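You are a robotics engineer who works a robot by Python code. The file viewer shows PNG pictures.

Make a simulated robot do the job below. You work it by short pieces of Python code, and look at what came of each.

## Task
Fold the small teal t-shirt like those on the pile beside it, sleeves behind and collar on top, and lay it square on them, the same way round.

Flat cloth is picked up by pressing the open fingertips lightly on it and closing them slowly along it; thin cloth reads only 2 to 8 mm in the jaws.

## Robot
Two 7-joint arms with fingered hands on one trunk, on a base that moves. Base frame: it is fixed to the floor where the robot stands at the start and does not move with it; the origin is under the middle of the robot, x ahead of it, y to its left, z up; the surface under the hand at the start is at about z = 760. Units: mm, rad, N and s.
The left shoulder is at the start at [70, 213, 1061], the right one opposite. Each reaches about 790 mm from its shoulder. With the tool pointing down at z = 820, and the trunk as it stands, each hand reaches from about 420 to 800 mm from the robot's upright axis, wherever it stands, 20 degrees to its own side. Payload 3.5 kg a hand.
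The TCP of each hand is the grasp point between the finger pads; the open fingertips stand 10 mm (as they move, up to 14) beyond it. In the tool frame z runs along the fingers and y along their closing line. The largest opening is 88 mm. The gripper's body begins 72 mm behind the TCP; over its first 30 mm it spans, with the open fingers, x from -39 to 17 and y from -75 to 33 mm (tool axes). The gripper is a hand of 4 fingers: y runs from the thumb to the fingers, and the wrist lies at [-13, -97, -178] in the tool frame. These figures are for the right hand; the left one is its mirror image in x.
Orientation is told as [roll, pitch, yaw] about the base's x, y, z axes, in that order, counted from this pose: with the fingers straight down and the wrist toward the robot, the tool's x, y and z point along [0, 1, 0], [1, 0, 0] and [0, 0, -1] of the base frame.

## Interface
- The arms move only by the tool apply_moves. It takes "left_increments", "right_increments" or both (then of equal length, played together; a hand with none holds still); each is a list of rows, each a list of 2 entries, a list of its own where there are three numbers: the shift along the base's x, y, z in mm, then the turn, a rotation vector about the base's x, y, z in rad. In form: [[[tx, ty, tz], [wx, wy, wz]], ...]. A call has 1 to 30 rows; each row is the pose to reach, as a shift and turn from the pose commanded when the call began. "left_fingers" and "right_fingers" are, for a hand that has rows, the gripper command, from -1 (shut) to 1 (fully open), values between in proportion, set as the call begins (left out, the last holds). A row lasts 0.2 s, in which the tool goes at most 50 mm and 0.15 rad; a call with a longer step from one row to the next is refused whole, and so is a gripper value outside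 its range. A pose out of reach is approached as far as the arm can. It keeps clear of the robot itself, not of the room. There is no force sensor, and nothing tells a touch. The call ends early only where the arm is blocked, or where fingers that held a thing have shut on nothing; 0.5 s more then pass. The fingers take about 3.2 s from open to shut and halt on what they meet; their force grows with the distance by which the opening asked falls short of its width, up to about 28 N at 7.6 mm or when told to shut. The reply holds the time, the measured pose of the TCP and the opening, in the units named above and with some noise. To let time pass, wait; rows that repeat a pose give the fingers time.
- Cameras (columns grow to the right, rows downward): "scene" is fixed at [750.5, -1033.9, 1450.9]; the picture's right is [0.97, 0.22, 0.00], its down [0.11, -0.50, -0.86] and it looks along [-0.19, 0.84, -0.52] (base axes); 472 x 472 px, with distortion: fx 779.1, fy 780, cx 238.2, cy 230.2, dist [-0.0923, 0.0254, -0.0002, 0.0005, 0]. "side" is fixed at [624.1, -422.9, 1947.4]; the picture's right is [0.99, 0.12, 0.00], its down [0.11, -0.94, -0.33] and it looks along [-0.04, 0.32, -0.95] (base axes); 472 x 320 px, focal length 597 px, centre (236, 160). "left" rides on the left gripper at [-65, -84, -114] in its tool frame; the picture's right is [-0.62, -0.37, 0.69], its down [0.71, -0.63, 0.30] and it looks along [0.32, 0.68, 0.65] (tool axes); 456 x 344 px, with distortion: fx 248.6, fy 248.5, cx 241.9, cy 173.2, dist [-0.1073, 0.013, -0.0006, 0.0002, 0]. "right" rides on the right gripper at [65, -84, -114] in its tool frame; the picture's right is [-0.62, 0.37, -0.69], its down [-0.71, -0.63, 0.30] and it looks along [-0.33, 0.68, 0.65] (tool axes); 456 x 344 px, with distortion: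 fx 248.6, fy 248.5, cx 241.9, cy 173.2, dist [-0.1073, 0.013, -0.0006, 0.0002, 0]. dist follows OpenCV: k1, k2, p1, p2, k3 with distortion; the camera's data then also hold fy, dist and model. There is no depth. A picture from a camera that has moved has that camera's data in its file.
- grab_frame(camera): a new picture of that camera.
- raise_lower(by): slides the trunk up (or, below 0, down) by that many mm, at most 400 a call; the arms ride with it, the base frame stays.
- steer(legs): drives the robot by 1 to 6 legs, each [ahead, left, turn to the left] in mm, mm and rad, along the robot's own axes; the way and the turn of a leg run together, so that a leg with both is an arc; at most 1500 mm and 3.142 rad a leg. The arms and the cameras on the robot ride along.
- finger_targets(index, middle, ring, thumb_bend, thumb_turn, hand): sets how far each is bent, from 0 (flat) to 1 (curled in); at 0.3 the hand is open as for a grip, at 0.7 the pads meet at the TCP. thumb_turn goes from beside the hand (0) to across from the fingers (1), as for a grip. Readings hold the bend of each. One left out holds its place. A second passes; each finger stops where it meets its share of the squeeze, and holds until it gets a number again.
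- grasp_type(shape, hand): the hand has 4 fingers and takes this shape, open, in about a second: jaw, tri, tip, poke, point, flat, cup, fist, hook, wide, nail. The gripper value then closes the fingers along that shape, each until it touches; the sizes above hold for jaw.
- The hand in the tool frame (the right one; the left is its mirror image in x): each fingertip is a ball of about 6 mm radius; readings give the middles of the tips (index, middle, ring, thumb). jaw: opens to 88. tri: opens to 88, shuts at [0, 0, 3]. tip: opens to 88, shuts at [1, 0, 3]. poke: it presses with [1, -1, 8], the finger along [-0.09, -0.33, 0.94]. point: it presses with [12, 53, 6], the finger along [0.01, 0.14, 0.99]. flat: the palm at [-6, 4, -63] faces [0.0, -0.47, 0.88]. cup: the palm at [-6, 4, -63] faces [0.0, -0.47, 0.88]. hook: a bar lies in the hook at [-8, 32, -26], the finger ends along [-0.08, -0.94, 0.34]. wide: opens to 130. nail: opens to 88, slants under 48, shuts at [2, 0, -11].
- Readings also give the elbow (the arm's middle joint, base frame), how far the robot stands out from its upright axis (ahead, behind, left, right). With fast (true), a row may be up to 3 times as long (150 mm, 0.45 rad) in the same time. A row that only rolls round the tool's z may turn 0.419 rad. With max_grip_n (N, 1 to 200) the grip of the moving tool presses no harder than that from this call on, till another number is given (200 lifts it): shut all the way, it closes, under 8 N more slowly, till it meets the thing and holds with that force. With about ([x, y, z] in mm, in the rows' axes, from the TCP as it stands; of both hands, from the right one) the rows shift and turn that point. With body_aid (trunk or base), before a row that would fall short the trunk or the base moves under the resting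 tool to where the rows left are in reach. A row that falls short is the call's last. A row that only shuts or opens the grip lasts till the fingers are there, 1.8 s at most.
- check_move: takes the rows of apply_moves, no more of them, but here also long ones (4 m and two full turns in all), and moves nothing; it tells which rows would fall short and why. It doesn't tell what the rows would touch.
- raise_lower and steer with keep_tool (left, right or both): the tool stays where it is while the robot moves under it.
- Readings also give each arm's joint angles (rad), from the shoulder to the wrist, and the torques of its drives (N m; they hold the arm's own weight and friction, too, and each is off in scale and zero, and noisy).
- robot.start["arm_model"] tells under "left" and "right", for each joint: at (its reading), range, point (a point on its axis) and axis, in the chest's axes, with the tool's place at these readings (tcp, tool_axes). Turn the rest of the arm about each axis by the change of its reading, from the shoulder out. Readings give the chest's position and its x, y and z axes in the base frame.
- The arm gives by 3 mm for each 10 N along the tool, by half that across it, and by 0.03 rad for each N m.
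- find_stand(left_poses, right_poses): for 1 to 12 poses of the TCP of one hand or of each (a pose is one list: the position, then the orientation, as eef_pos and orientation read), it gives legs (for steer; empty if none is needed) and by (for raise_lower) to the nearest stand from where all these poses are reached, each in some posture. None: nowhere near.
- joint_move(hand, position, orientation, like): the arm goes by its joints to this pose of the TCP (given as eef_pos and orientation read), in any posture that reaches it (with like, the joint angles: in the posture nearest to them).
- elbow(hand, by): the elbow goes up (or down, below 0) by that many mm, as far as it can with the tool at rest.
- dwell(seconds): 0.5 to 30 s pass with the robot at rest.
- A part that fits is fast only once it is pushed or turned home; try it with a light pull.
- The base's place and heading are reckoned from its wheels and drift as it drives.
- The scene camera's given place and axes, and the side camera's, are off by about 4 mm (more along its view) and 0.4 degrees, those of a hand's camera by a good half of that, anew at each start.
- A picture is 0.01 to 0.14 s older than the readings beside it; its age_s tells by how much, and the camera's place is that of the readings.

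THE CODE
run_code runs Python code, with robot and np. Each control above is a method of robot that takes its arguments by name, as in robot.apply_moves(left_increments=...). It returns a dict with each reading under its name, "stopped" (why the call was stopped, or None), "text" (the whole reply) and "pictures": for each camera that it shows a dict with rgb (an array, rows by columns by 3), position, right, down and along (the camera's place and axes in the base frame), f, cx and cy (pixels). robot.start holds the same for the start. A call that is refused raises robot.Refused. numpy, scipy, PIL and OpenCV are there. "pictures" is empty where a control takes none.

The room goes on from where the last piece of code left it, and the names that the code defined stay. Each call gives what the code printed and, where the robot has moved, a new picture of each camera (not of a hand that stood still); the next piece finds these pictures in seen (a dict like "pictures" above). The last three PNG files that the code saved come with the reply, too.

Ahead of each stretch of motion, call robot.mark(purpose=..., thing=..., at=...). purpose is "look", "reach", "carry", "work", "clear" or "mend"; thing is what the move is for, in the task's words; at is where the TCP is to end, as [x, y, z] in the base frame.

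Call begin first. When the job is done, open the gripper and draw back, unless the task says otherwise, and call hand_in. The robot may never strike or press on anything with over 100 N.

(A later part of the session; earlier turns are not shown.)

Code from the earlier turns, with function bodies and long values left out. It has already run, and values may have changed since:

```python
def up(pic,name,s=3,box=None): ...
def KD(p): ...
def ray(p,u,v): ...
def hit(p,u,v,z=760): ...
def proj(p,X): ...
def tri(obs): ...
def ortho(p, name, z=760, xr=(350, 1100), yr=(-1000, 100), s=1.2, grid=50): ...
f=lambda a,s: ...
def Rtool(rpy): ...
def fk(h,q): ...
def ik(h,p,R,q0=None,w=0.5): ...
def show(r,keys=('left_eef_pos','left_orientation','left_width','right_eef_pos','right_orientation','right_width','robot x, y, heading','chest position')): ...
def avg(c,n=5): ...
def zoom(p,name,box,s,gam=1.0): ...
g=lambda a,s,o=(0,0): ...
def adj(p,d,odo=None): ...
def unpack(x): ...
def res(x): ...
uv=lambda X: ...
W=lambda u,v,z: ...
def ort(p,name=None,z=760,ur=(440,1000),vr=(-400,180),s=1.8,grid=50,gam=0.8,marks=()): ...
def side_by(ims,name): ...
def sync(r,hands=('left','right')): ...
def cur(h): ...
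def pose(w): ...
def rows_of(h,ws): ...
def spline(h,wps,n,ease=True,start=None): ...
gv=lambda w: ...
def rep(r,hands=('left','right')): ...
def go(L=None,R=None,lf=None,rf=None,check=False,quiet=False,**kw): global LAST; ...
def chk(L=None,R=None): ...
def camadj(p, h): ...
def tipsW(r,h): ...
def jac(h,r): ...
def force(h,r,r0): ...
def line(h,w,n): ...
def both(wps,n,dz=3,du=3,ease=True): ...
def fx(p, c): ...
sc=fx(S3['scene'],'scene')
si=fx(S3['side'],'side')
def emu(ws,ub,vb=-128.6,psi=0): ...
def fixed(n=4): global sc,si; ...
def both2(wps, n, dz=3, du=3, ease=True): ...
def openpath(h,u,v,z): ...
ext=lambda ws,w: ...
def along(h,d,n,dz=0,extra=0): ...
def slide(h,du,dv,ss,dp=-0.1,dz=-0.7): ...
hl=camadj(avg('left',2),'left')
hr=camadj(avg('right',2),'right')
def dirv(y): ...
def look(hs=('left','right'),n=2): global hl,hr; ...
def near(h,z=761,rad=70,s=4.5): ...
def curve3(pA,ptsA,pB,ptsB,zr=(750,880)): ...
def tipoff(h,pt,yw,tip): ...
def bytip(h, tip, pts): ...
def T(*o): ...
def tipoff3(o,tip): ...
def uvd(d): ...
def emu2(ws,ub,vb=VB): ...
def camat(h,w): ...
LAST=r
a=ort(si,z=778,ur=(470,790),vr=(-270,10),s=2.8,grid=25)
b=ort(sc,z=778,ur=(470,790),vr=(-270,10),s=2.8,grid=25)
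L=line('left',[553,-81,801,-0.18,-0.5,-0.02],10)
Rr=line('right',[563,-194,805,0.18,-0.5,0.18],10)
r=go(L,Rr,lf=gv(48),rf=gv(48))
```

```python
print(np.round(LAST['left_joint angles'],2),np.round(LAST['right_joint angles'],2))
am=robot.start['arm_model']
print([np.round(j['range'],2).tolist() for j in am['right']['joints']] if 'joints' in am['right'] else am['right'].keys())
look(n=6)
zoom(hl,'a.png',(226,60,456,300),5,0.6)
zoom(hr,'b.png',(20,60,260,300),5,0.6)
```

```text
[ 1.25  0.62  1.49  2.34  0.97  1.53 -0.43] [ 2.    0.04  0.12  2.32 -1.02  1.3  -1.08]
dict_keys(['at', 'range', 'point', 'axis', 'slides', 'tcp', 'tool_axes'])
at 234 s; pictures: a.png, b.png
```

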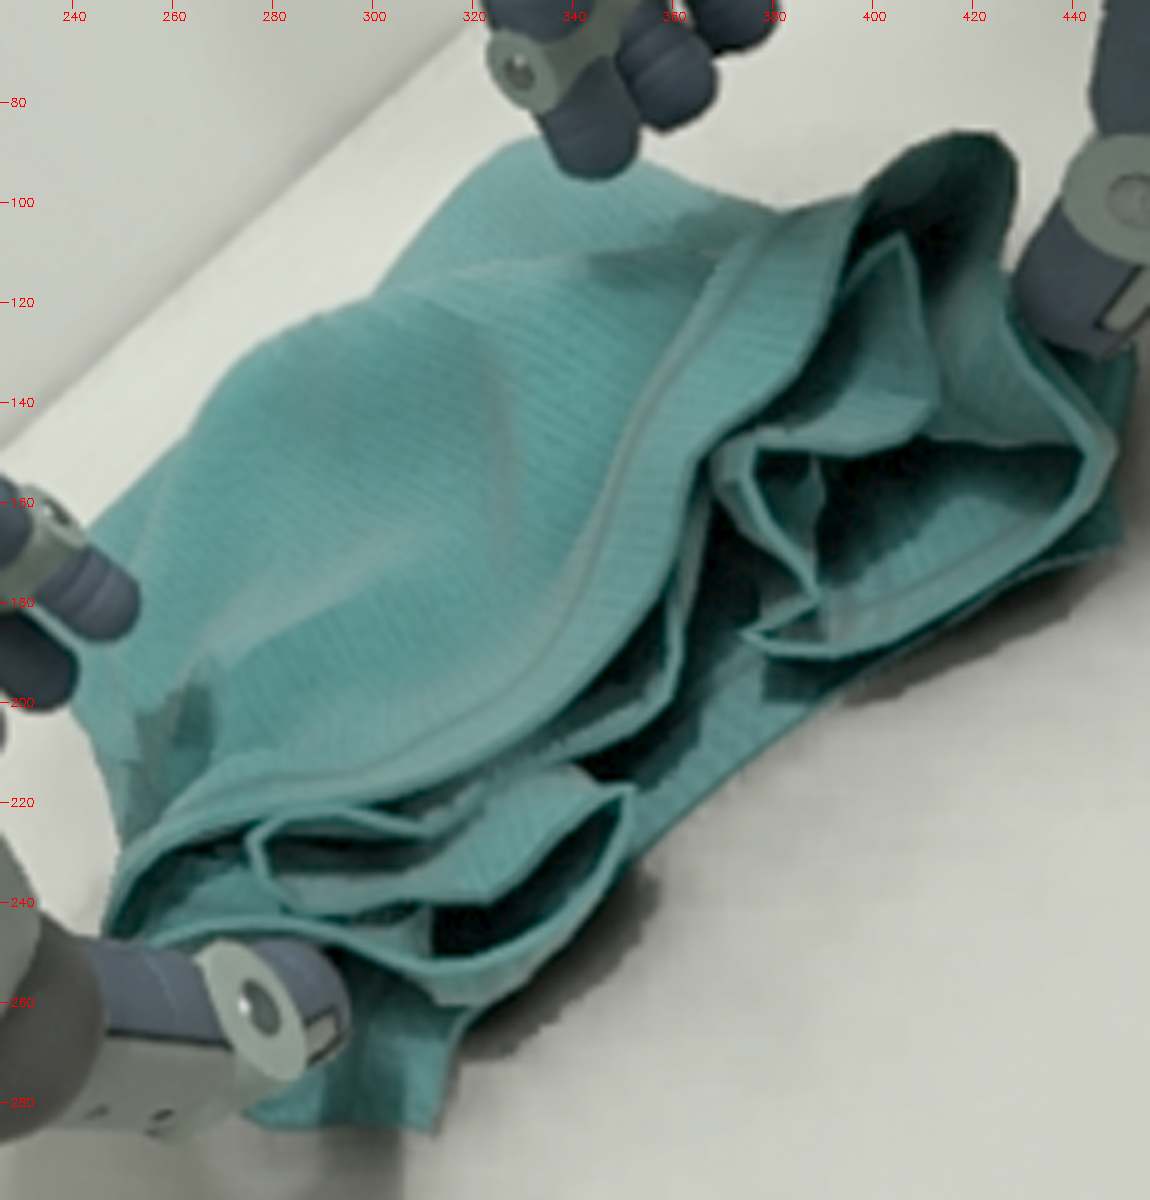

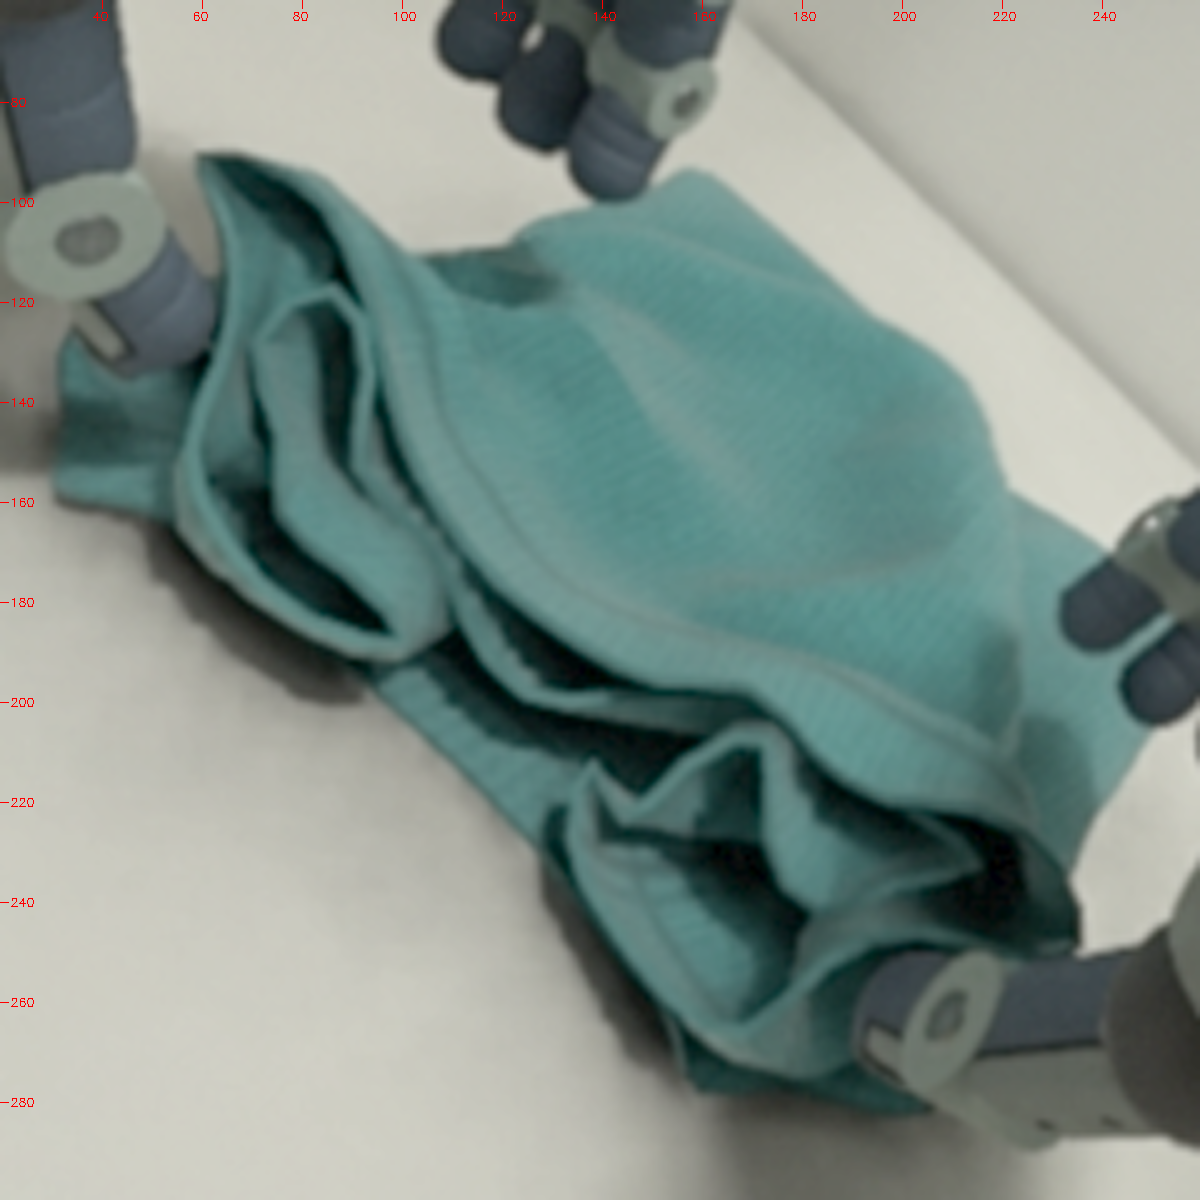

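```python
print(np.round(am['right']['range'],2).tolist());print(np.round(am['left']['range'],2).tolist())
print('left hem apex');T((hl,247,247),(hr,60,91))
print('right hem apex');T((hl,421,86),(hr,234,248))
print('hem mid');T((hl,365,151),(hr,172,200))
print('left neck tip');T((hl,312,286),(hr,31,159))
print('right neck tip');T((hl,449,169),(hr,159,278))
print('left flap tip');T((hl,351,217),(hr,108,186))
print('right flap tip');T((hl,374,186),(hr,138,212))
print('bump');T((hl,280,126),(hr,212,136))
print('left sh corner');T((hl,276,284),(hr,34,127))
```

```text
[[-1.15, 2.97], [-0.4, 2.57], [-2.57, 2.57], [0.03, 2.51], [-1.47, 1.47], [-2.01, 2.01], [-3.0, 3.0]]
[[-1.15, 2.97], [-0.4, 2.57], [-2.57, 2.57], [0.03, 2.51], [-1.47, 1.47], [-2.01, 2.01], [-3.0, 3.0]]
left hem apex
[545.1 -65.  793.9] [[-0.8, -0.8], [-0.8, 0.8]]
right hem apex
[ 552.3 -204.   797.9] [[-2.1, -1.7], [-1.6, 2.0]]
hem mid
[ 556.3 -157.2  788.4] [[-2.8, -2.6], [-2.5, 2.7]]
left neck tip
[533.2 -79.  751.6] [[-2.3, -2.9], [-3.0, 2.3]]
right neck tip
[ 536.1 -184.9  755.5] [[-4.0, -3.2], [-3.2, 3.7]]
left flap tip
[ 541.7 -124.7  770.9] [[-4.6, -5.3], [-5.4, 4.5]]
right flap tip
[ 549.1 -147.5  769.7] [[-2.7, -2.5], [-2.5, 2.6]]
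bump
[ 652.6 -133.2  810.2] [[-1.0, -1.0], [-0.9, 1.0]]
left sh corner
[548.5 -57.  756.2] [[-1.9, -2.4], [-2.5, 2.0]]
at 234 s; pictures: none, as the robot has not moved
```

```python
UB,VB=108.0,-137.3
def chk2(L,R):
    a={'left_increments':rows_of('left',L),'right_increments':rows_of('right',R)}
    t=robot.check_move(**a)['text'];return '\n'.join(l[:230] for l in t.split('\n') if 'fingertips' not in l)
def seq(pg,pe,xe,x0=450,rl=0.3,zt=985,xl=560):
    # base-relative: x, z, pitch, roll
    S=[(442,790,-0.2,0.2),(442,776,-0.1,0.2),(x0,755,pg,rl),(x0,768,pg,rl),(x0+25,840,pg*0.7,rl),(x0+70,930,pg*0.3,rl),(xl,zt,0,rl),(xe-155,zt,0,rl),(xe-90,930,pe*0.4,rl),(xe-35,860,pe*0.8,rl),(xe,812,pe,rl),(xe+50,840,pe,rl)]
    L=[[UB+x,VB+56,z,-r,p,0] for x,z,p,r in S];R=[[UB+x+5,VB-56,z+4,r,p,0] for x,z,p,r in S]
    return L,R
for pg,pe,xe in[(-0.55,0.6,600),(-0.7,0.6,600),(-0.7,0.8,600),(-0.7,0.9,560),(-0.55,0.9,560),(-0.55,1.0,600)]:
    print(pg,pe,xe,chk2(*seq(pg,pe,xe)))
```

```text
-0.55 0.6 600 left hand would fall short: row 6, 7, 8, 9, 10, 11, 12 (row 6: joint 3, 7 at its end (1 is at the shoulder); short by 23.0 mm and 0.052 rad; no clear posture reaches the last pose from here; it does with the base 100.0 mm ahead an
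right hand would fall short: row 12 (row 12: the arm is stretched; short by 17.0 mm and 0.0 rad; no clear posture reaches the last pose from here; it does with the base 100.0 mm ahead and 0.0 to the left; it does with the tool tur
-0.7 0.6 600 left hand would fall short: row 6, 7, 8, 9, 10, 11, 12 (row 6: joint 3, 7 at its end (1 is at the shoulder); short by 12.0 mm and 0.035 rad; no clear posture reaches the last pose from here; it does with the base 100.0 mm ahead an
right hand would fall short: row 12 (row 12: the arm is stretched; short by 17.0 mm and 0.0 rad; no clear posture reaches the last pose from here; it does with the base 100.0 mm ahead and 0.0 to the left; it does with the tool tur
-0.7 0.8 600 left hand would fall short: row 6, 7, 8, 9, 10, 11, 12 (row 6: joint 3, 7 at its end (1 is at the shoulder); short by 12.0 mm and 0.035 rad; no clear posture reaches the last pose from here; it does with the base 100.0 mm ahead an
right hand would fall short: row 11, 12 (row 11: the arm is stretched; short by 5.0 mm and 0.017 rad; no clear posture reaches the last pose from here; it does with the base 100.0 mm ahead and 0.0 to the left; it does with the too
-0.7 0.9 560 left hand would fall short: row 6, 7, 8, 9, 10, 11, 12 (row 6: joint 3, 7 at its end (1 is at the shoulder); short by 12.0 mm and 0.035 rad; no clear posture reaches the last pose from here; it does with the base 100.0 mm ahead an
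right hand would fall short: row 12 (row 12: the arm is stretched; short by 38.0 mm and 0.0 rad; no clear posture reaches the last pose from here; it does with the base 100.0 mm ahead and 0.0 to the left; it does with the tool tur
-0.55 0.9 560 left hand would fall short: row 6, 7, 8, 9, 10, 11, 12 (row 6: joint 3, 7 at its end (1 is at the shoulder); short by 23.0 mm and 0.052 rad; no clear posture reaches the last pose from here; it does with the base 100.0 mm ahead an
right hand would fall short: row 12 (row 12: the arm is stretched; short by 38.0 mm and 0.0 rad; no clear posture reaches the last pose from here; it does with the base 100.0 mm ahead and 0.0 to the left; it does with the tool tur
-0.55 1.0 600 left hand would fall short: row 6, 7, 8, 9, 10, 11, 12 (row 6: joint 3, 7 at its end (1 is at the shoulder); short by 23.0 mm and 0.052 rad; no clear posture reaches the last pose from here; it does with the base 200.0 mm ahead an
right hand would fall short: row 11, 12 (row 11: the arm is stretched; short by 34.0 mm and 0.122 rad; no clear posture reaches the last pose from here; it does with the base 200.0 mm ahead and 0.0 to the left; with body_aid the r
at 234 s; pictures: scene, side
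```

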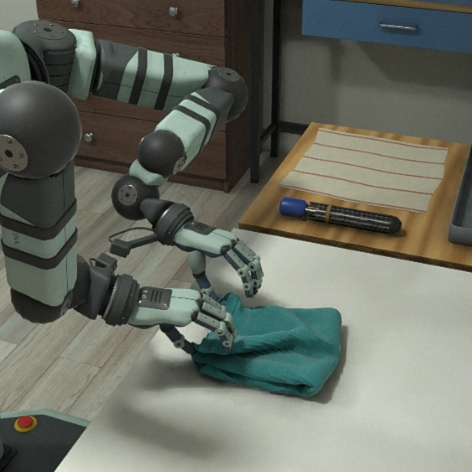

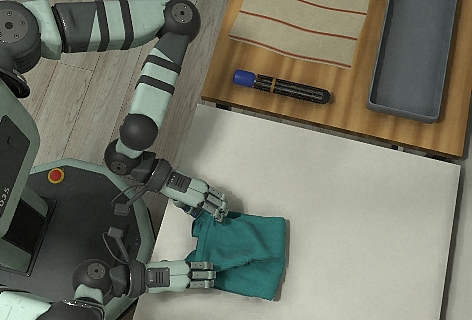

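```python
print([k for k in robot.start if 'pic' not in k]);print(robot.start['text'][:1500])
def seq(pg,pe,xe,x0=450,rl=0.3,zt=985,xl=560,tr=0,pt=0):
    S=[(442,790,-0.2,0.2),(442,776,-0.1,0.2),(x0,776,-0.1,0.2),(x0,755,pg,rl),(x0,768,pg,rl),(x0+20,840-tr*.35,pg*0.7,rl),(x0+50,930-tr*.75,pg*0.3,rl),(xl,zt-tr,pt,rl),(xe-155,zt-tr,pt,rl),(xe-90,930-tr,pe*0.4,rl),(xe-35,860-tr,pe*0.8,rl),(xe,812-tr,pe,rl),(xe+50,840-tr,pe,rl)]
    L=[[UB+x,VB+56,z,-r,p,0] for x,z,p,r in S];R=[[UB+x+5,VB-56,z+4,r,p,0] for x,z,p,r in S]
    return L,R
for kw in[dict(x0=520,xl=600),dict(x0=580,xl=640),dict(tr=120),dict(tr=200),dict(x0=520,xl=600,tr=120)]:
    print(kw,chk2(*seq(-0.6,0.7,520,**kw)))
```

```text
['stopped', 'text', 'time', 'left_eef_pos', 'left_orientation', 'left_width', 'left_shape', 'left_bend', 'left_fingertips', 'left_joint angles', 'left_joint torques', 'left_elbow', 'right_eef_pos', 'right_orientation', 'right_width', 'right_shape', 'right_bend', 'right_fingertips', 'right_joint angles', 'right_joint torques', 'right_elbow', 'trunk travel left (down, up)', 'robot x, y, heading', 'stands out', 'chest position', 'chest axes', 'arm_model']
time: 0.0
left_eef_pos: [476.2, 85.7, 974.0]
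left_orientation: [0.003, 0.006, -0.004]
left_width: 87.6
left_shape: jaw
left_bend: [0.3, 0.3, 0.3, 0.3, 0.97]
left_fingertips: [[-5.4, 48.9, 1.8], [9.0, 49.7, 2.5], [23.7, 49.9, 0.4], [-0.2, -50.1, 1.8]]
left_joint angles: [2.66, 0.255, 0.82, 2.08, 0.831, -0.103, 0.122]
left_joint torques: [10.43, 1.42, 2.27, -4.58, -0.09, 0.52, -0.04]
left_elbow: [221.9, 267.0, 1308.9]
right_eef_pos: [437.8, -311.3, 1026.6]
right_orientation: [0.002, -0.005, -0.007]
right_width: 87.6
right_shape: jaw
right_bend: [0.3, 0.3, 0.3, 0.3, 0.97]
right_fingertips: [[4.5, 48.9, 2.1], [-8.6, 50.2, 3.1], [-24.1, 49.7, 0.2], [0.5, -50.0, 1.0]]
right_joint angles: [2.838, -0.323, -0.894, 2.155, -0.885, -0.251, -0.143]
right_joint torques: [7.85, -0.53, -2.89, -4.79, -0.12, 0.42, -0.01]
right_elbow: [173.0, -141.1, 1329.1]
trunk travel left (down, up): [-624.0, 216.0]
robot x, y, heading: [2.2, 5.0, -0.005]
stands out: [540.0, 260.0, 330.0, 360.0]
chest position: [2.5, -0.2, 1060.3]
chest axes: [[1.0, 0.0, -0.0025], [0.0, 1.0, 0.0002], [0.0025, -0.0002, 1.0]]
{'x0': 520, 'xl': 600} left hand would fall short: row 3, 4 (row 3: joint 3, 7 at its end (1 is at the shoulder); short by 11.0 mm and 0.017 rad; another posture of the arm reaches the last pose; with body_aid the robot looks for a place from which the 
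{'x0': 580, 'xl': 640} left hand would fall short: row 3, 4, 5, 6 (row 3: joint 3, 7 at its end (1 is at the shoulder); short by 77.0 mm and 0.0 rad; another posture of the arm reaches the last pose; with body_aid the robot looks for a place from which 
{'tr': 120} left hand would fall short: row 9 (row 9: joint 4, 5 at its end (1 is at the shoulder); short by 18.0 mm and 0.0 rad; another posture of the arm reaches the last pose; with body_aid the robot looks for a place from which the rows 
right hand would fall short: row 9 (row 9: joint 4 at its end (1 is at the shoulder); short by 14.0 mm and 0.0 rad; another posture of the arm reaches the last pose; with body_aid the robot looks for a place from which the rows ar
{'tr': 200} every row is in reach
{'x0': 520, 'xl': 600, 'tr': 120} left hand would fall short: row 3, 4, 9 (row 3: joint 3, 7 at its end (1 is at the shoulder); short by 11.0 mm and 0.017 rad; another posture of the arm reaches the last pose; with body_aid the robot looks for a place from which t
right hand would fall short: row 9 (row 9: joint 4 at its end (1 is at the shoulder); short by 13.0 mm and 0.0 rad; another posture of the arm reaches the last pose; with body_aid the robot looks for a place from which the rows ar
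at 234 s; pictures: scene, side
```

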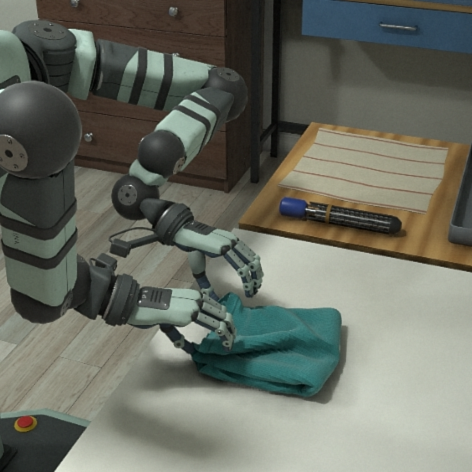

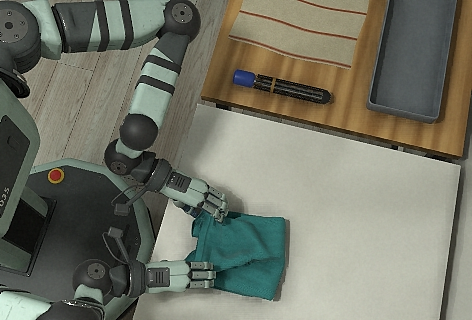

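```python
robot.mark(purpose="reach",thing="collar end of the folded teal t-shirt",at=W(550,-82,776).tolist())
r=robot.elbow(hand='left',by=110);LAST=r
print(r['stopped'],np.round(r['left_joint angles'],2),uv(np.array(r['left_elbow'])).round());rep(r,['left'])
for kw in[dict(),dict(x0=520,xl=600),dict(tr=120),dict(tr=200)]:
    print(kw,chk2(*seq(-0.6,0.7,550,**kw)))
```

```text
None [ 1.73  0.48  0.78  2.35 -0.04  1.5  -0.82] [ 444.  196. 1083.]
t 235.6 stopped: None chest z 1060.8
  left meas [550.4 -81.  803. ] [-0.175 -0.501 -0.022] err [-2.6  0.   2. ] w 47.3 tq [11.64, 0.67, 3.81, 0.55, -0.84, 0.49, -0.01] 
     tips [[-4.8, 30.4, 2.7], [9.0, 29.9, 3.2], [23.7, 30.6, 0.0], [-0.3, -30.8, 2.4]] bend [0.48, 0.48, 0.48, 0.5, 1.0]
{} left hand would fall short: row 8, 9, 10, 11, 12, 13 (row 8: joint 3, 7 at its end (1 is at the shoulder); short by 72.0 mm and 0.157 rad; another posture of the arm reaches the last pose; with body_aid the robot looks for a place
{'x0': 520, 'xl': 600} left hand would fall short: row 3, 4 (row 3: joint 3, 7 at its end (1 is at the shoulder); short by 11.0 mm and 0.017 rad; another posture of the arm reaches the last pose; with body_aid the robot looks for a place from which the 
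{'tr': 120} left hand would fall short: row 7 (row 7: joint 3 at its end (1 is at the shoulder); short by 33.0 mm and 0.157 rad; another posture of the arm reaches the last pose; with body_aid the robot looks for a place from which the rows a
{'tr': 200} left hand would fall short: row 13 (row 13: the arm is stretched; short by 38.0 mm and 0.0 rad; the last pose is in reach with the trunk moved by -100.0 mm; with body_aid the robot looks for a place from which the rows are in reac
right hand would fall short: row 13 (row 13: the arm is stretched; short by 42.0 mm and 0.0 rad; the last pose is in reach with the trunk moved by -100.0 mm; with body_aid the robot looks for a place from which the rows are in rea
at 236 s; pictures: scene, side
```

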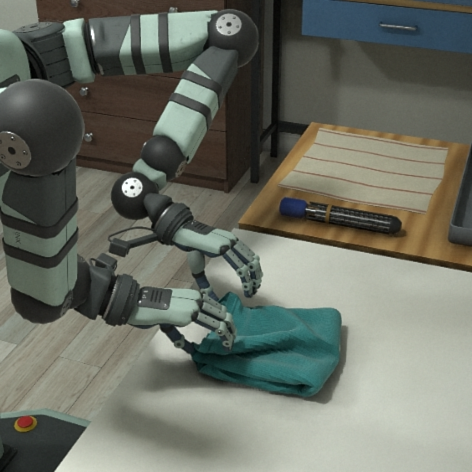

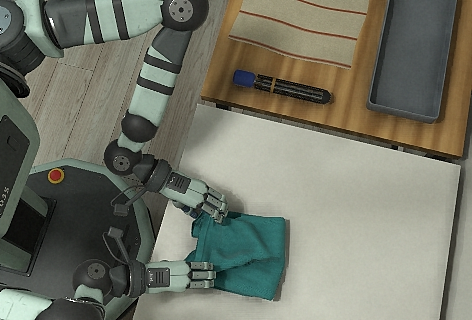

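```python
for h in('left','right'):
    print(h,np.round(am[h]['axis'],2).tolist(),np.round(am[h]['point']).tolist(),np.round(am[h]['at'],2))
print(robot.check_move(left_increments=rows_of('left',[[550,-82,790,-0.2,-0.1,0]]))['text'])
```

```text
left [[0.0, -1.0, 0.0], [-0.89, 0.0, 0.46], [-0.45, -0.25, -0.86], [0.57, 0.66, -0.49], [0.73, -0.13, 0.68], [-0.1, -0.99, -0.08], [-0.6, -0.0, 0.8]] [[67.0, 146.0, 0.0], [67.0, 213.0, 0.0], [107.0, 236.0, 76.0], [219.0, 267.0, 249.0], [325.0, 99.0, 147.0], [374.0, 98.0, 94.0], [407.0, 98.0, 50.0]] [ 2.66  0.26  0.82  2.08  0.83 -0.1   0.12]
right [[0.0, -1.0, 0.0], [0.95, -0.0, -0.3], [0.28, 0.32, 0.91], [0.68, 0.59, -0.42], [-0.61, 0.14, -0.78], [-0.12, -0.99, -0.09], [0.61, -0.0, -0.79]] [[67.0, -145.0, 0.0], [67.0, -213.0, 0.0], [92.0, -184.0, 80.0], [170.0, -140.0, 269.0], [277.0, -320.0, 190.0], [334.0, -323.0, 145.0], [368.0, -323.0, 102.0]] [ 2.84 -0.32 -0.89  2.16 -0.88 -0.25 -0.14]
every row is in reach
left fingertips at the last pose, as now bent (base frame): [[561.0, -162.0, 792.0], [563.0, -149.0, 790.0], [566.0, -135.0, 790.0], [503.0, -149.0, 786.0]]
at 236 s; pictures: scene, side
```

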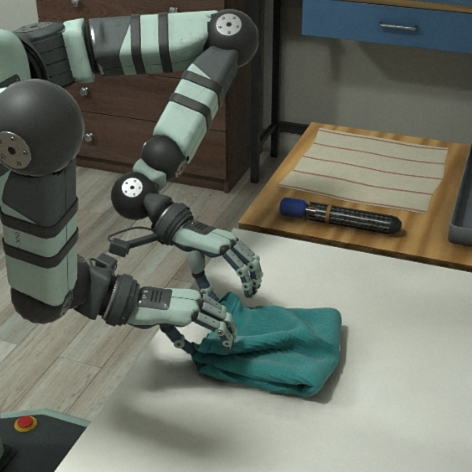

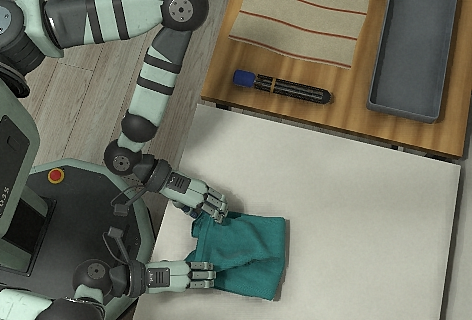

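```python
def tochest(w,r=None):
    r=r or LAST;p,R=pose(w);A=np.array(r['chest axes']).T
    return A.T@(p-np.array(r['chest position'])),A.T@R
def trace(h,ws,q=None,n=8):
    q=np.array(LAST[h+'_joint angles'] if q is None else q);a=cur(h)
    for w in ws:
        w=np.array(w,float)
        for i in range(n):
            p,R=tochest(a+(w-a)*(i+1)/n);q,e=ik(h,p,R,q,w=3)
        a=w;pts=fk(h,q)[2]
        print((w-[UB,VB,0,0,0,0]).round(2),q.round(2),round(e,1),'elbow',pts[3].round())
L,Rr=seq(-0.6,0.7,550)
trace('left',L);trace('right',Rr)
for i in range(1,9):
    print(i,chk2(L[:i]+[[UB+600,VB+56,900,-0.3,0,0]],Rr[:i]+[[UB+600,VB-56,900,0.3,0,0]])[:150])
```

```text
[442.   56.  790.   -0.2  -0.2   0. ] [ 0.34  0.46  2.28  2.29 -0.36  1.48 -2.44] 0.1 elbow [ 177.  325. -252.]
[442.   56.  776.   -0.2  -0.1   0. ] [ 0.24  0.3   2.43  2.23 -0.38  1.54 -2.66] 0.0 elbow [ 157.  282. -274.]
[450.   56.  776.   -0.2  -0.1   0. ] [ 0.23  0.26  2.46  2.2  -0.38  1.53 -2.7 ] 0.0 elbow [ 157.  273. -276.]
[450.   56.  755.   -0.3  -0.6   0. ] [ 0.24  0.59  1.95  2.16 -0.92  0.72 -2.71] 0.0 elbow [ 140.  355. -250.]
[450.   56.  768.   -0.3  -0.6   0. ] [ 0.25  0.58  1.96  2.2  -0.93  0.75 -2.75] 0.0 elbow [ 143.  353. -250.]
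[470.    56.   840.    -0.3   -0.42   0.  ] [ 0.3   0.44  2.34  2.32 -0.52  1.27 -2.64] 0.2 elbow [ 170.  319. -257.]
[500.    56.   930.    -0.3   -0.18   0.  ] [ 0.66  0.13  2.54  2.17 -0.67  1.87 -2.97] 3.1 elbow [ 268.  236. -217.]
[560.   56.  985.   -0.3   0.    0. ] [ 0.97  0.04  2.54  1.81 -0.72  1.98 -2.97] 31.4 elbow [ 325.  209. -147.]
[395.   56.  985.   -0.3   0.    0. ] [ 0.56  0.14  2.54  2.48 -0.47  1.98 -2.7 ] 65.9 elbow [ 246.  239. -235.]
[460.    56.   930.    -0.3    0.28   0.  ] [ 0.61  0.1   2.54  2.16 -0.69  1.98 -2.9 ] 67.9 elbow [ 256.  227. -228.]
[515.    56.   860.    -0.3    0.56   0.  ] [ 0.72 -0.01  2.54  1.67 -0.74  1.98 -2.97] 72.4 elbow [ 280.  194. -205.]
[550.   56.  812.   -0.3   0.7   0. ] [ 0.82 -0.09  2.54  1.32 -0.73  1.98 -2.97] 76.0 elbow [ 299.  170. -180.]
[600.   56.  840.   -0.3   0.7   0. ] [ 0.99 -0.13  2.54  1.12 -0.73  1.98 -2.97] 89.0 elbow [ 324.  158. -138.]
[447.  -56.  794.    0.2  -0.2   0. ] [1.56 0.49 1.37 2.24 1.35 1.   0.18] 0.0 elbow [ 341. -327.   -7.]
[447.  -56.  780.    0.2  -0.1   0. ] [1.54 0.53 1.4  2.18 1.26 0.89 0.04] 0.0 elbow [ 337. -336.  -13.]
[455.  -56.  780.    0.2  -0.1   0. ] [ 1.53  0.54  1.4   2.15  1.22  0.88 -0.02] 0.0 elbow [ 335. -339.  -14.]
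[455.  -56.  759.    0.3  -0.6   0. ] [ 1.84 -0.02  0.39  2.19  0.29  1.58  0.15] 0.0 elbow [ 359. -197.   54.]
[455.  -56.  772.    0.3  -0.6   0. ] [1.88 0.01 0.42 2.23 0.29 1.57 0.12] 0.0 elbow [ 357. -205.   65.]
[475.   -56.   844.     0.3   -0.42   0.  ] [2.05 0.38 0.79 2.31 0.66 1.11 0.1 ] 0.0 elbow [ 326. -303.  114.]
[505.   -56.   934.     0.3   -0.18   0.  ] [2.33 0.48 0.94 2.15 0.76 0.4  0.08] 0.0 elbow [ 276. -329.  176.]
[565.  -56.  989.    0.3   0.    0. ] [ 2.34  0.4   0.98  1.7   0.78 -0.09 -0.1 ] 0.0 elbow [ 280. -307.  185.]
[400.  -56.  989.    0.3   0.    0. ] [2.61 0.55 1.11 2.38 0.93 0.01 0.38] 0.0 elbow [ 213. -344.  223.]
[465.   -56.   934.     0.3    0.28   0.  ] [ 2.35  0.47  0.99  1.96  0.84 -0.2   0.09] 0.0 elbow [ 274. -324.  182.]
[520.   -56.   864.     0.3    0.56   0.  ] [ 2.08  0.27  0.88  1.44  0.79 -0.54 -0.11] 0.0 elbow [ 330. -270.  126.]
[555.  -56.  816.    0.3   0.7   0. ] [ 1.88  0.07  0.74  0.98  0.75 -0.83 -0.22] 0.0 elbow [ 355. -215.   71.]
[605.  -56.  844.    0.3   0.7   0. ] [ 1.75 -0.13  0.42  0.44  0.53 -1.26 -0.12] 0.1 elbow [ 358. -162.   26.]
1 left hand would fall short: row 2 (row 2: joint 3, 7 at its end (1 is at the shoulder); short by 109.0 mm and 0.122 rad; another posture of the arm re
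2 left hand would fall short: row 3 (row 3: joint 3, 7 at its end (1 is at the shoulder); short by 129.0 mm and 0.105 rad; another posture of the arm re
3 left hand would fall short: row 4 (row 4: joint 3, 7 at its end (1 is at the shoulder); short by 131.0 mm and 0.105 rad; another posture of the arm re
4 every row is in reach
5 every row is in reach
6 left hand would fall short: row 7 (row 7: joint 3, 7 at its end (1 is at the shoulder); short by 108.0 mm and 0.314 rad; another posture of the arm re
7 left hand would fall short: row 8 (row 8: joint 3, 7 at its end (1 is at the shoulder); short by 94.0 mm and 0.157 rad; another posture of the arm rea
8 left hand would fall short: row 8, 9 (row 8: joint 3, 7 at its end (1 is at the shoulder); short by 72.0 mm and 0.157 rad; another posture of the arm
at 236 s; pictures: scene, side
```

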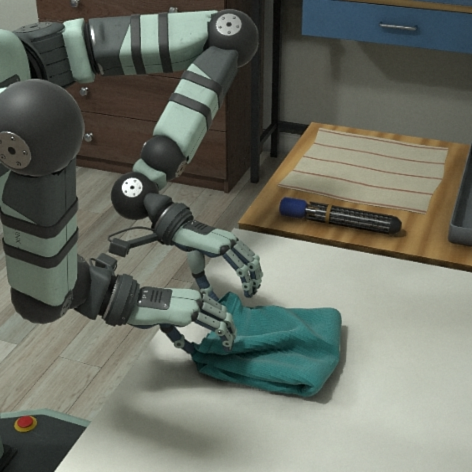

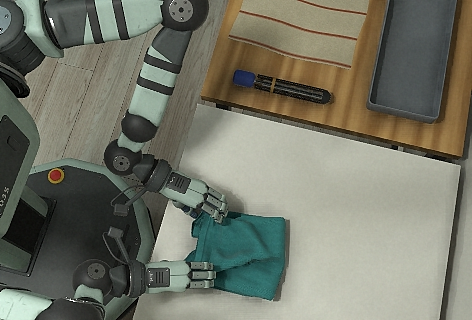

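```python
def mk(S,hw=56):
    return [[UB+x,VB+hw,z,-r,p,0] for x,z,p,r in S],[[UB+x+5,VB-hw,z+4,r,p,0] for x,z,p,r in S]
tail=[(660,790,-0.1,0.2),(660,776,-0.1,0.2),(550,776,-0.1,0.2),(560,755,-0.7,0.3),(560,768,-0.7,0.3),(580,840,-0.5,0.3),(610,930,-0.2,0.3),(650,985,0,0.3),(420,985,0,0.3),(470,930,0.3,0.3),(520,860,0.6,0.3),(550,812,0.75,0.3),(590,840,0.7,0.3)]
for name,head in[('keep',[(660,801,-0.5,0.18)]),('direct',[]),('p-0.6',[(442,805,-0.65,0.3),(560,805,-0.5,0.3)]),('roll',[(442,805,-0.5,0.35)]),('roll0',[(442,805,-0.5,0.05)]),('up',[(442,850,-0.5,0.18)])]:
    print(name,chk2(*mk(head+tail))[:400])
L,Rr=mk([(660,801,-0.5,0.18)]+tail);trace('left',L[:9]);trace('right',Rr[:9])
```

```text
keep every row is in reach
direct every row is in reach
p-0.6 every row is in reach
roll every row is in reach
roll0 every row is in reach
up right hand would fall short: row 2, 3, 4, 5 (row 2: joint 3, 7 at its end (1 is at the shoulder); short by 121.0 mm and 0.209 rad; another posture of the arm reaches the last pose; with body_aid the robot looks for a place from wh
[660.    56.   801.    -0.18  -0.5    0.  ] [ 1.55  0.44  1.14  1.51  0.19  0.82 -0.9 ] 0.0 elbow [346. 314. -16.]
[660.   56.  790.   -0.2  -0.1   0. ] [ 1.57  0.33  1.35  1.21  0.73  0.38 -0.73] 0.0 elbow [356. 282.  -6.]
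[660.   56.  776.   -0.2  -0.1   0. ] [ 1.54  0.32  1.34  1.2   0.69  0.39 -0.74] 0.0 elbow [356. 280. -14.]
[550.   56.  776.   -0.2  -0.1   0. ] [ 1.56  0.51  1.35  1.77  0.86  0.69 -0.45] 0.0 elbow [338. 334.  -9.]
[560.   56.  755.   -0.3  -0.7   0. ] [ 1.6   0.21  0.34  1.75 -1.03  1.18 -1.21] 0.1 elbow [359. 266. -16.]
[560.   56.  768.   -0.3  -0.7   0. ] [ 1.64  0.23  0.36  1.79 -1.01  1.18 -1.22] 0.0 elbow [358. 270.  -6.]
[580.   56.  840.   -0.3  -0.5   0. ] [ 1.75  0.58  0.98  1.94  0.15  0.94 -0.74] 0.0 elbow [326. 355.  32.]
[610.   56.  930.   -0.3  -0.2   0. ] [ 1.96  0.5   1.25  1.67  0.82  0.35 -0.37] 0.0 elbow [322. 331.  95.]
[650.   56.  985.   -0.3   0.    0. ] [ 2.03  0.29  1.27  1.14  0.97 -0.11 -0.5 ] 0.0 elbow [332. 271. 121.]
[665.   -56.   805.     0.18  -0.5    0.  ] [ 1.74  0.32  0.86  1.5   0.22  0.76 -0.59] 0.0 elbow [ 354. -283.   30.]
[665.  -56.  794.    0.2  -0.1   0. ] [ 1.74  0.25  1.    1.22  0.59  0.23 -0.48] 0.0 elbow [ 358. -261.   35.]
[665.  -56.  780.    0.2  -0.1   0. ] [ 1.71  0.24  0.99  1.2   0.56  0.24 -0.49] 0.0 elbow [ 359. -259.   27.]
[555.  -56.  780.    0.2  -0.1   0. ] [ 1.81  0.41  1.    1.78  0.69  0.56 -0.26] 0.0 elbow [ 344. -308.   51.]
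[565.  -56.  759.    0.3  -0.7   0. ] [ 1.78 -0.02  0.14  1.79 -0.65  1.3  -0.57] 0.1 elbow [ 362. -203.   35.]
[565.  -56.  772.    0.3  -0.7   0. ] [ 1.82 -0.    0.16  1.83 -0.64  1.29 -0.58] 0.0 elbow [ 360. -208.   47.]
[585.  -56.  844.    0.3  -0.5   0. ] [ 2.01  0.36  0.64  1.93  0.12  0.9  -0.38] 0.0 elbow [ 332. -302.  100.]
[615.  -56.  934.    0.3  -0.2   0. ] [ 2.22  0.36  0.83  1.68  0.54  0.22 -0.16] 0.0 elbow [ 305. -296.  156.]
[655.  -56.  989.    0.3   0.    0. ] [ 2.21  0.2   0.84  1.2   0.64 -0.32 -0.24] 0.0 elbow [ 314. -251.  161.]
at 236 s; pictures: scene, side
```

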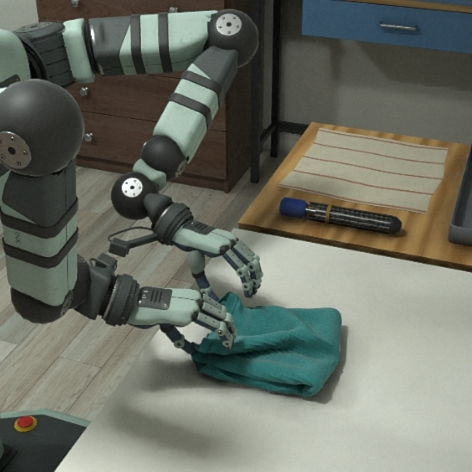

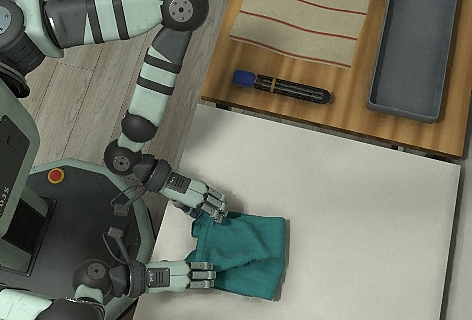

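```python
tail2=[(622,801,-0.5,0.18),(622,790,-0.1,0.2),(622,776,-0.1,0.2),(512,776,-0.1,0.2),(520,755,-0.65,0.3),(520,768,-0.65,0.3),(545,840,-0.45,0.3),(580,930,-0.2,0.3),(620,985,0,0.3),(420,985,0,0.3),(470,930,0.3,0.3),(520,860,0.6,0.3),(550,812,0.75,0.3),(590,840,0.7,0.3)]
t=chk2(*mk(tail2));print(t)
if 'every row' in t:
    r=robot.steer(legs=[[-190,0,0]],keep_tool='both');LAST=r
    print(r['stopped'],r['text'][-400:] if r['stopped'] else '')
    c=uv(np.array(r['chest position']));print(c.round(1),np.array(r['chest axes'])[0]);UB,VB=c[:2]
    rep(r,['left','right'])
    print(np.round(r['left_joint angles'],2),np.round(r['right_joint angles'],2))
    fixed(3);look(n=3)
    side_by([zoom(hl,None,(0,0,456,344),1.8,0.7),zoom(hr,None,(0,0,456,344),1.8,0.7)],'b.png')
    side_by([zoom(sc,None,(100,200,392,440),3.3,0.7),ort(si,z=778,ur=(440,760),vr=(-270,10),s=2.6,grid=25)],'c.png')
```

```text
every row is in reach
None 
[ -81.7 -136.5 1060.5] [ 0.991 -0.132 -0.004]
t 240.2 stopped: None chest z 1060.5
  left meas [550.5 -81.1 802.4] [-0.173 -0.504 -0.029] err [-2.5 -0.1  1.4] w 47.3 tq [15.34, 0.2, 5.94, -0.13, -1.13, 0.39, 0.05] 
     tips [[-4.8, 30.4, 2.7], [9.0, 29.9, 3.2], [23.7, 30.6, 0.0], [-0.3, -30.8, 2.4]] bend [0.48, 0.48, 0.48, 0.5, 1.0]
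  right meas [ 561.2 -192.1  805.7] [ 0.18  -0.506  0.179] err [-1.8  1.9  0.7] w 47.0 tq [15.51, 0.13, 4.33, -1.97, -0.95, 0.48, -0.03] 
     tips [[4.8, 30.3, 3.0], [-9.4, 29.9, 2.5], [-23.1, 31.1, 0.5], [0.1, -30.9, 2.3]] bend [0.48, 0.48, 0.48, 0.49, 1.0]
[ 1.52  0.52  1.18  1.67  0.16  0.9  -0.99] [ 1.84  0.35  0.66  1.61 -0.06  0.67 -0.7 ]
at 240 s; pictures: scene, side, b.png, c.png
```

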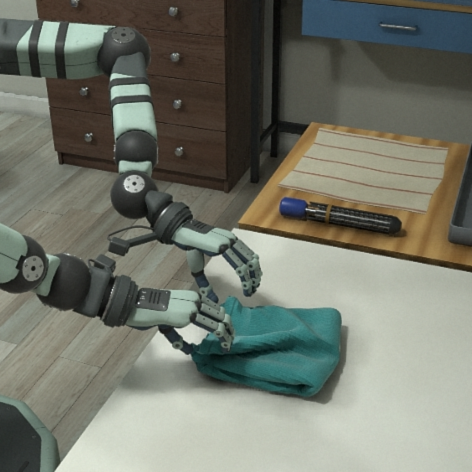

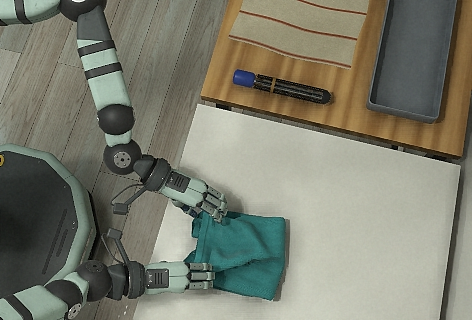

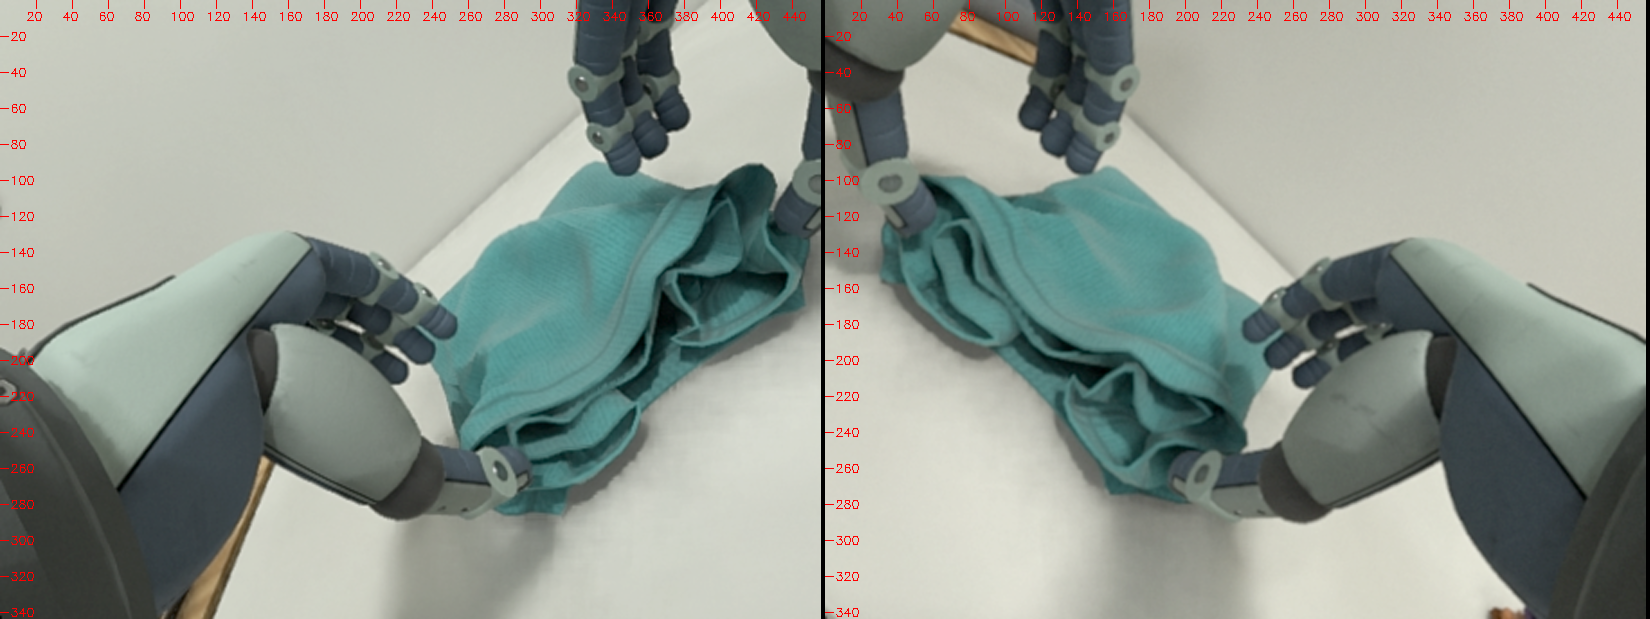

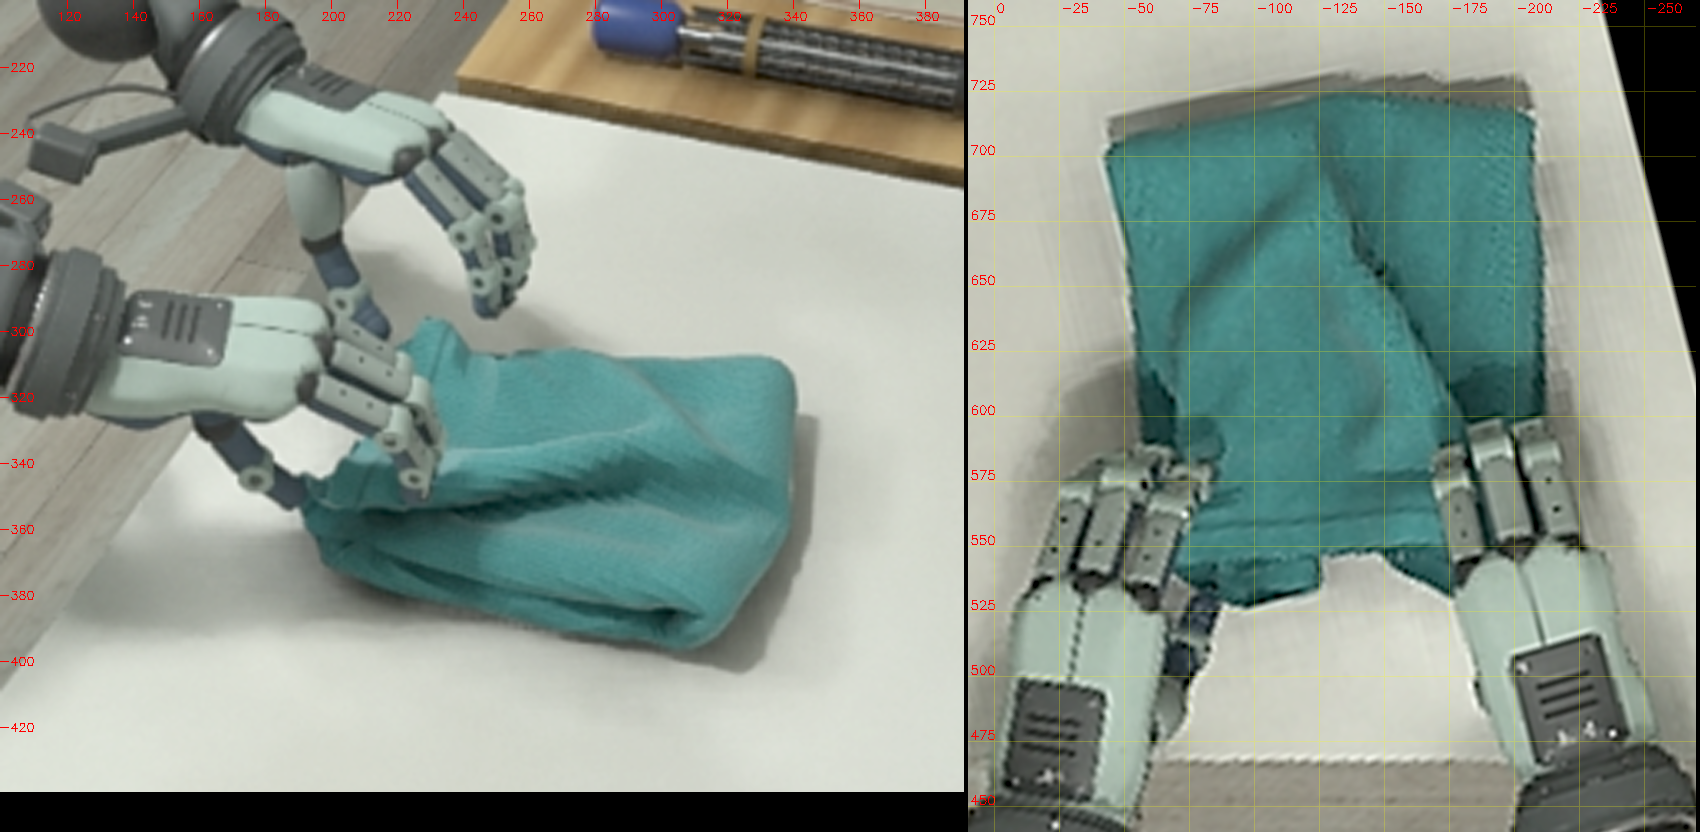

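```python
def tipc(h,name,w):
    s=1 if h=='right' else -1;y=w/2+6.3
    return {'mid':[-9*s,y,3],'idx':[5*s,y,2.5],'ring':[-23*s,y,0.2],'th':[0,-y,2]}[name]
def by(h,name,w,p,o): return list(np.array(p,float)-tipoff3(o,tipc(h,name,w)))+list(o)
def tipsat(h,ps,w): return np.array([np.array(ps[:3])+tipoff3(ps[3:],tipc(h,n,w)) for n in('idx','mid','ring','th')]).round(1)
oL=[-0.2,-0.08,-0.04];oR=[0.2,-0.08,0.18]
pL=by('left','mid',72,[590,-78,779],oL);pR=by('right','mid',72,[598,-189,784],oR)
print(np.round(pL,1),np.round(pR,1));print(tipsat('left',pL,72),tipsat('right',pR,72),np.linalg.norm(camat('left',pL)-camat('right',pR)))
hL=list(pL);hL[2]+=28;hR=list(pR);hR[2]+=28
L=spline('left',[hL],7);Rr=spline('right',[hR],7)
print(chk(L,Rr))
robot.mark(purpose="reach",thing="collar end of the folded teal t-shirt",at=W(*pL[:3]).tolist())
r=go(L,Rr,lf=gv(72),rf=gv(72));rfree=r
L=spline('left',[pL],6);Rr=spline('right',[pR],6)
r=go(L,Rr)
print(force('left',r,rfree).round(1),force('right',r,rfree).round(1));print(tipsW(r,'left').round(1),tipsW(r,'right').round(1))
fixed(3);look(n=3)
side_by([zoom(hl,None,(0,0,456,344),1.8,0.7),zoom(hr,None,(0,0,456,344),1.8,0.7)],'b.png')
side_by([zoom(sc,None,(100,200,392,440),3.3,0.7),ort(si,z=778,ur=(440,760),vr=(-270,10),s=2.6,grid=25)],'c.png')
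```

```text
[547.2 -84.5 780.3  -0.2  -0.1  -0. ] [ 554.7 -188.5  785.3    0.2   -0.1    0.2]
[[589.2 -91.6 782.3]
 [590.  -78.  779. ]
 [590.6 -63.7 779. ]
 [505.2 -83.2 775. ]] [[ 595.3 -175.6  787.3]
 [ 598.  -189.   784. ]
 [ 600.6 -203.   784. ]
 [ 513.3 -195.7  780. ]] 43.52207416735293
every row is in reach
t 242.7 stopped: None chest z 1061.3
  left meas [545.6 -83.3 809.5] [-0.193 -0.085 -0.044] err [-1.6  1.2  1.2] w 70.0 tq [16.87, 0.61, 5.66, -0.41, -0.99, 0.34, 0.0] 
     tips [[-4.6, 42.5, 3.2], [10.0, 41.6, 2.5], [22.7, 41.8, 1.1], [-0.4, -42.7, 1.9]] bend [0.37, 0.37, 0.38, 0.39, 0.99]
  right meas [ 552.3 -187.3  814. ] [ 0.201 -0.089  0.177] err [-2.4  1.2  0.7] w 71.7 tq [16.15, 0.62, 4.25, -2.93, -0.69, 0.38, 0.01] 
     tips [[5.4, 42.3, 3.3], [-9.1, 42.0, 2.9], [-23.2, 42.9, 1.6], [-1.0, -42.6, 0.9]] bend [0.37, 0.37, 0.37, 0.38, 0.99]
t 244.2 stopped: None chest z 1061.3
  left meas [546.  -83.9 781.8] [-0.193 -0.085 -0.044] err [-1.2  0.6  1.5] w 70.0 tq [16.17, -0.2, 5.53, -0.63, -1.07, 0.29, -0.06] 
     tips [[-4.6, 42.5, 3.2], [10.0, 41.6, 2.5], [22.7, 41.8, 1.1], [-0.4, -42.7, 1.9]] bend [0.37, 0.37, 0.38, 0.39, 0.99]
  right meas [ 552.8 -187.9  786.6] [ 0.201 -0.089  0.177] err [-1.8  0.7  1.3] w 71.7 tq [15.65, -0.16, 4.1, -3.01, -0.7, 0.38, -0.05] 
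     tips [[5.4, 42.3, 3.3], [-9.1, 42.0, 2.9], [-23.2, 42.9, 1.6], [-1.0, -42.6, 0.9]] bend [0.37, 0.37, 0.37, 0.38, 0.99]
[-1.5  1.2  2. ] [-1.3 -0.9  1.8]
[[588.3 -90.9 783.2]
 [588.2 -76.4 781. ]
 [589.  -63.7 779.9]
 [503.6 -82.8 776.4]] [[ 593.5 -174.6  788.2]
 [ 595.9 -188.6  785.7]
 [ 599.4 -202.3  784.2]
 [ 511.3 -196.1  781.7]]
at 244 s; pictures: scene, right, left, side, b.png, c.png
```

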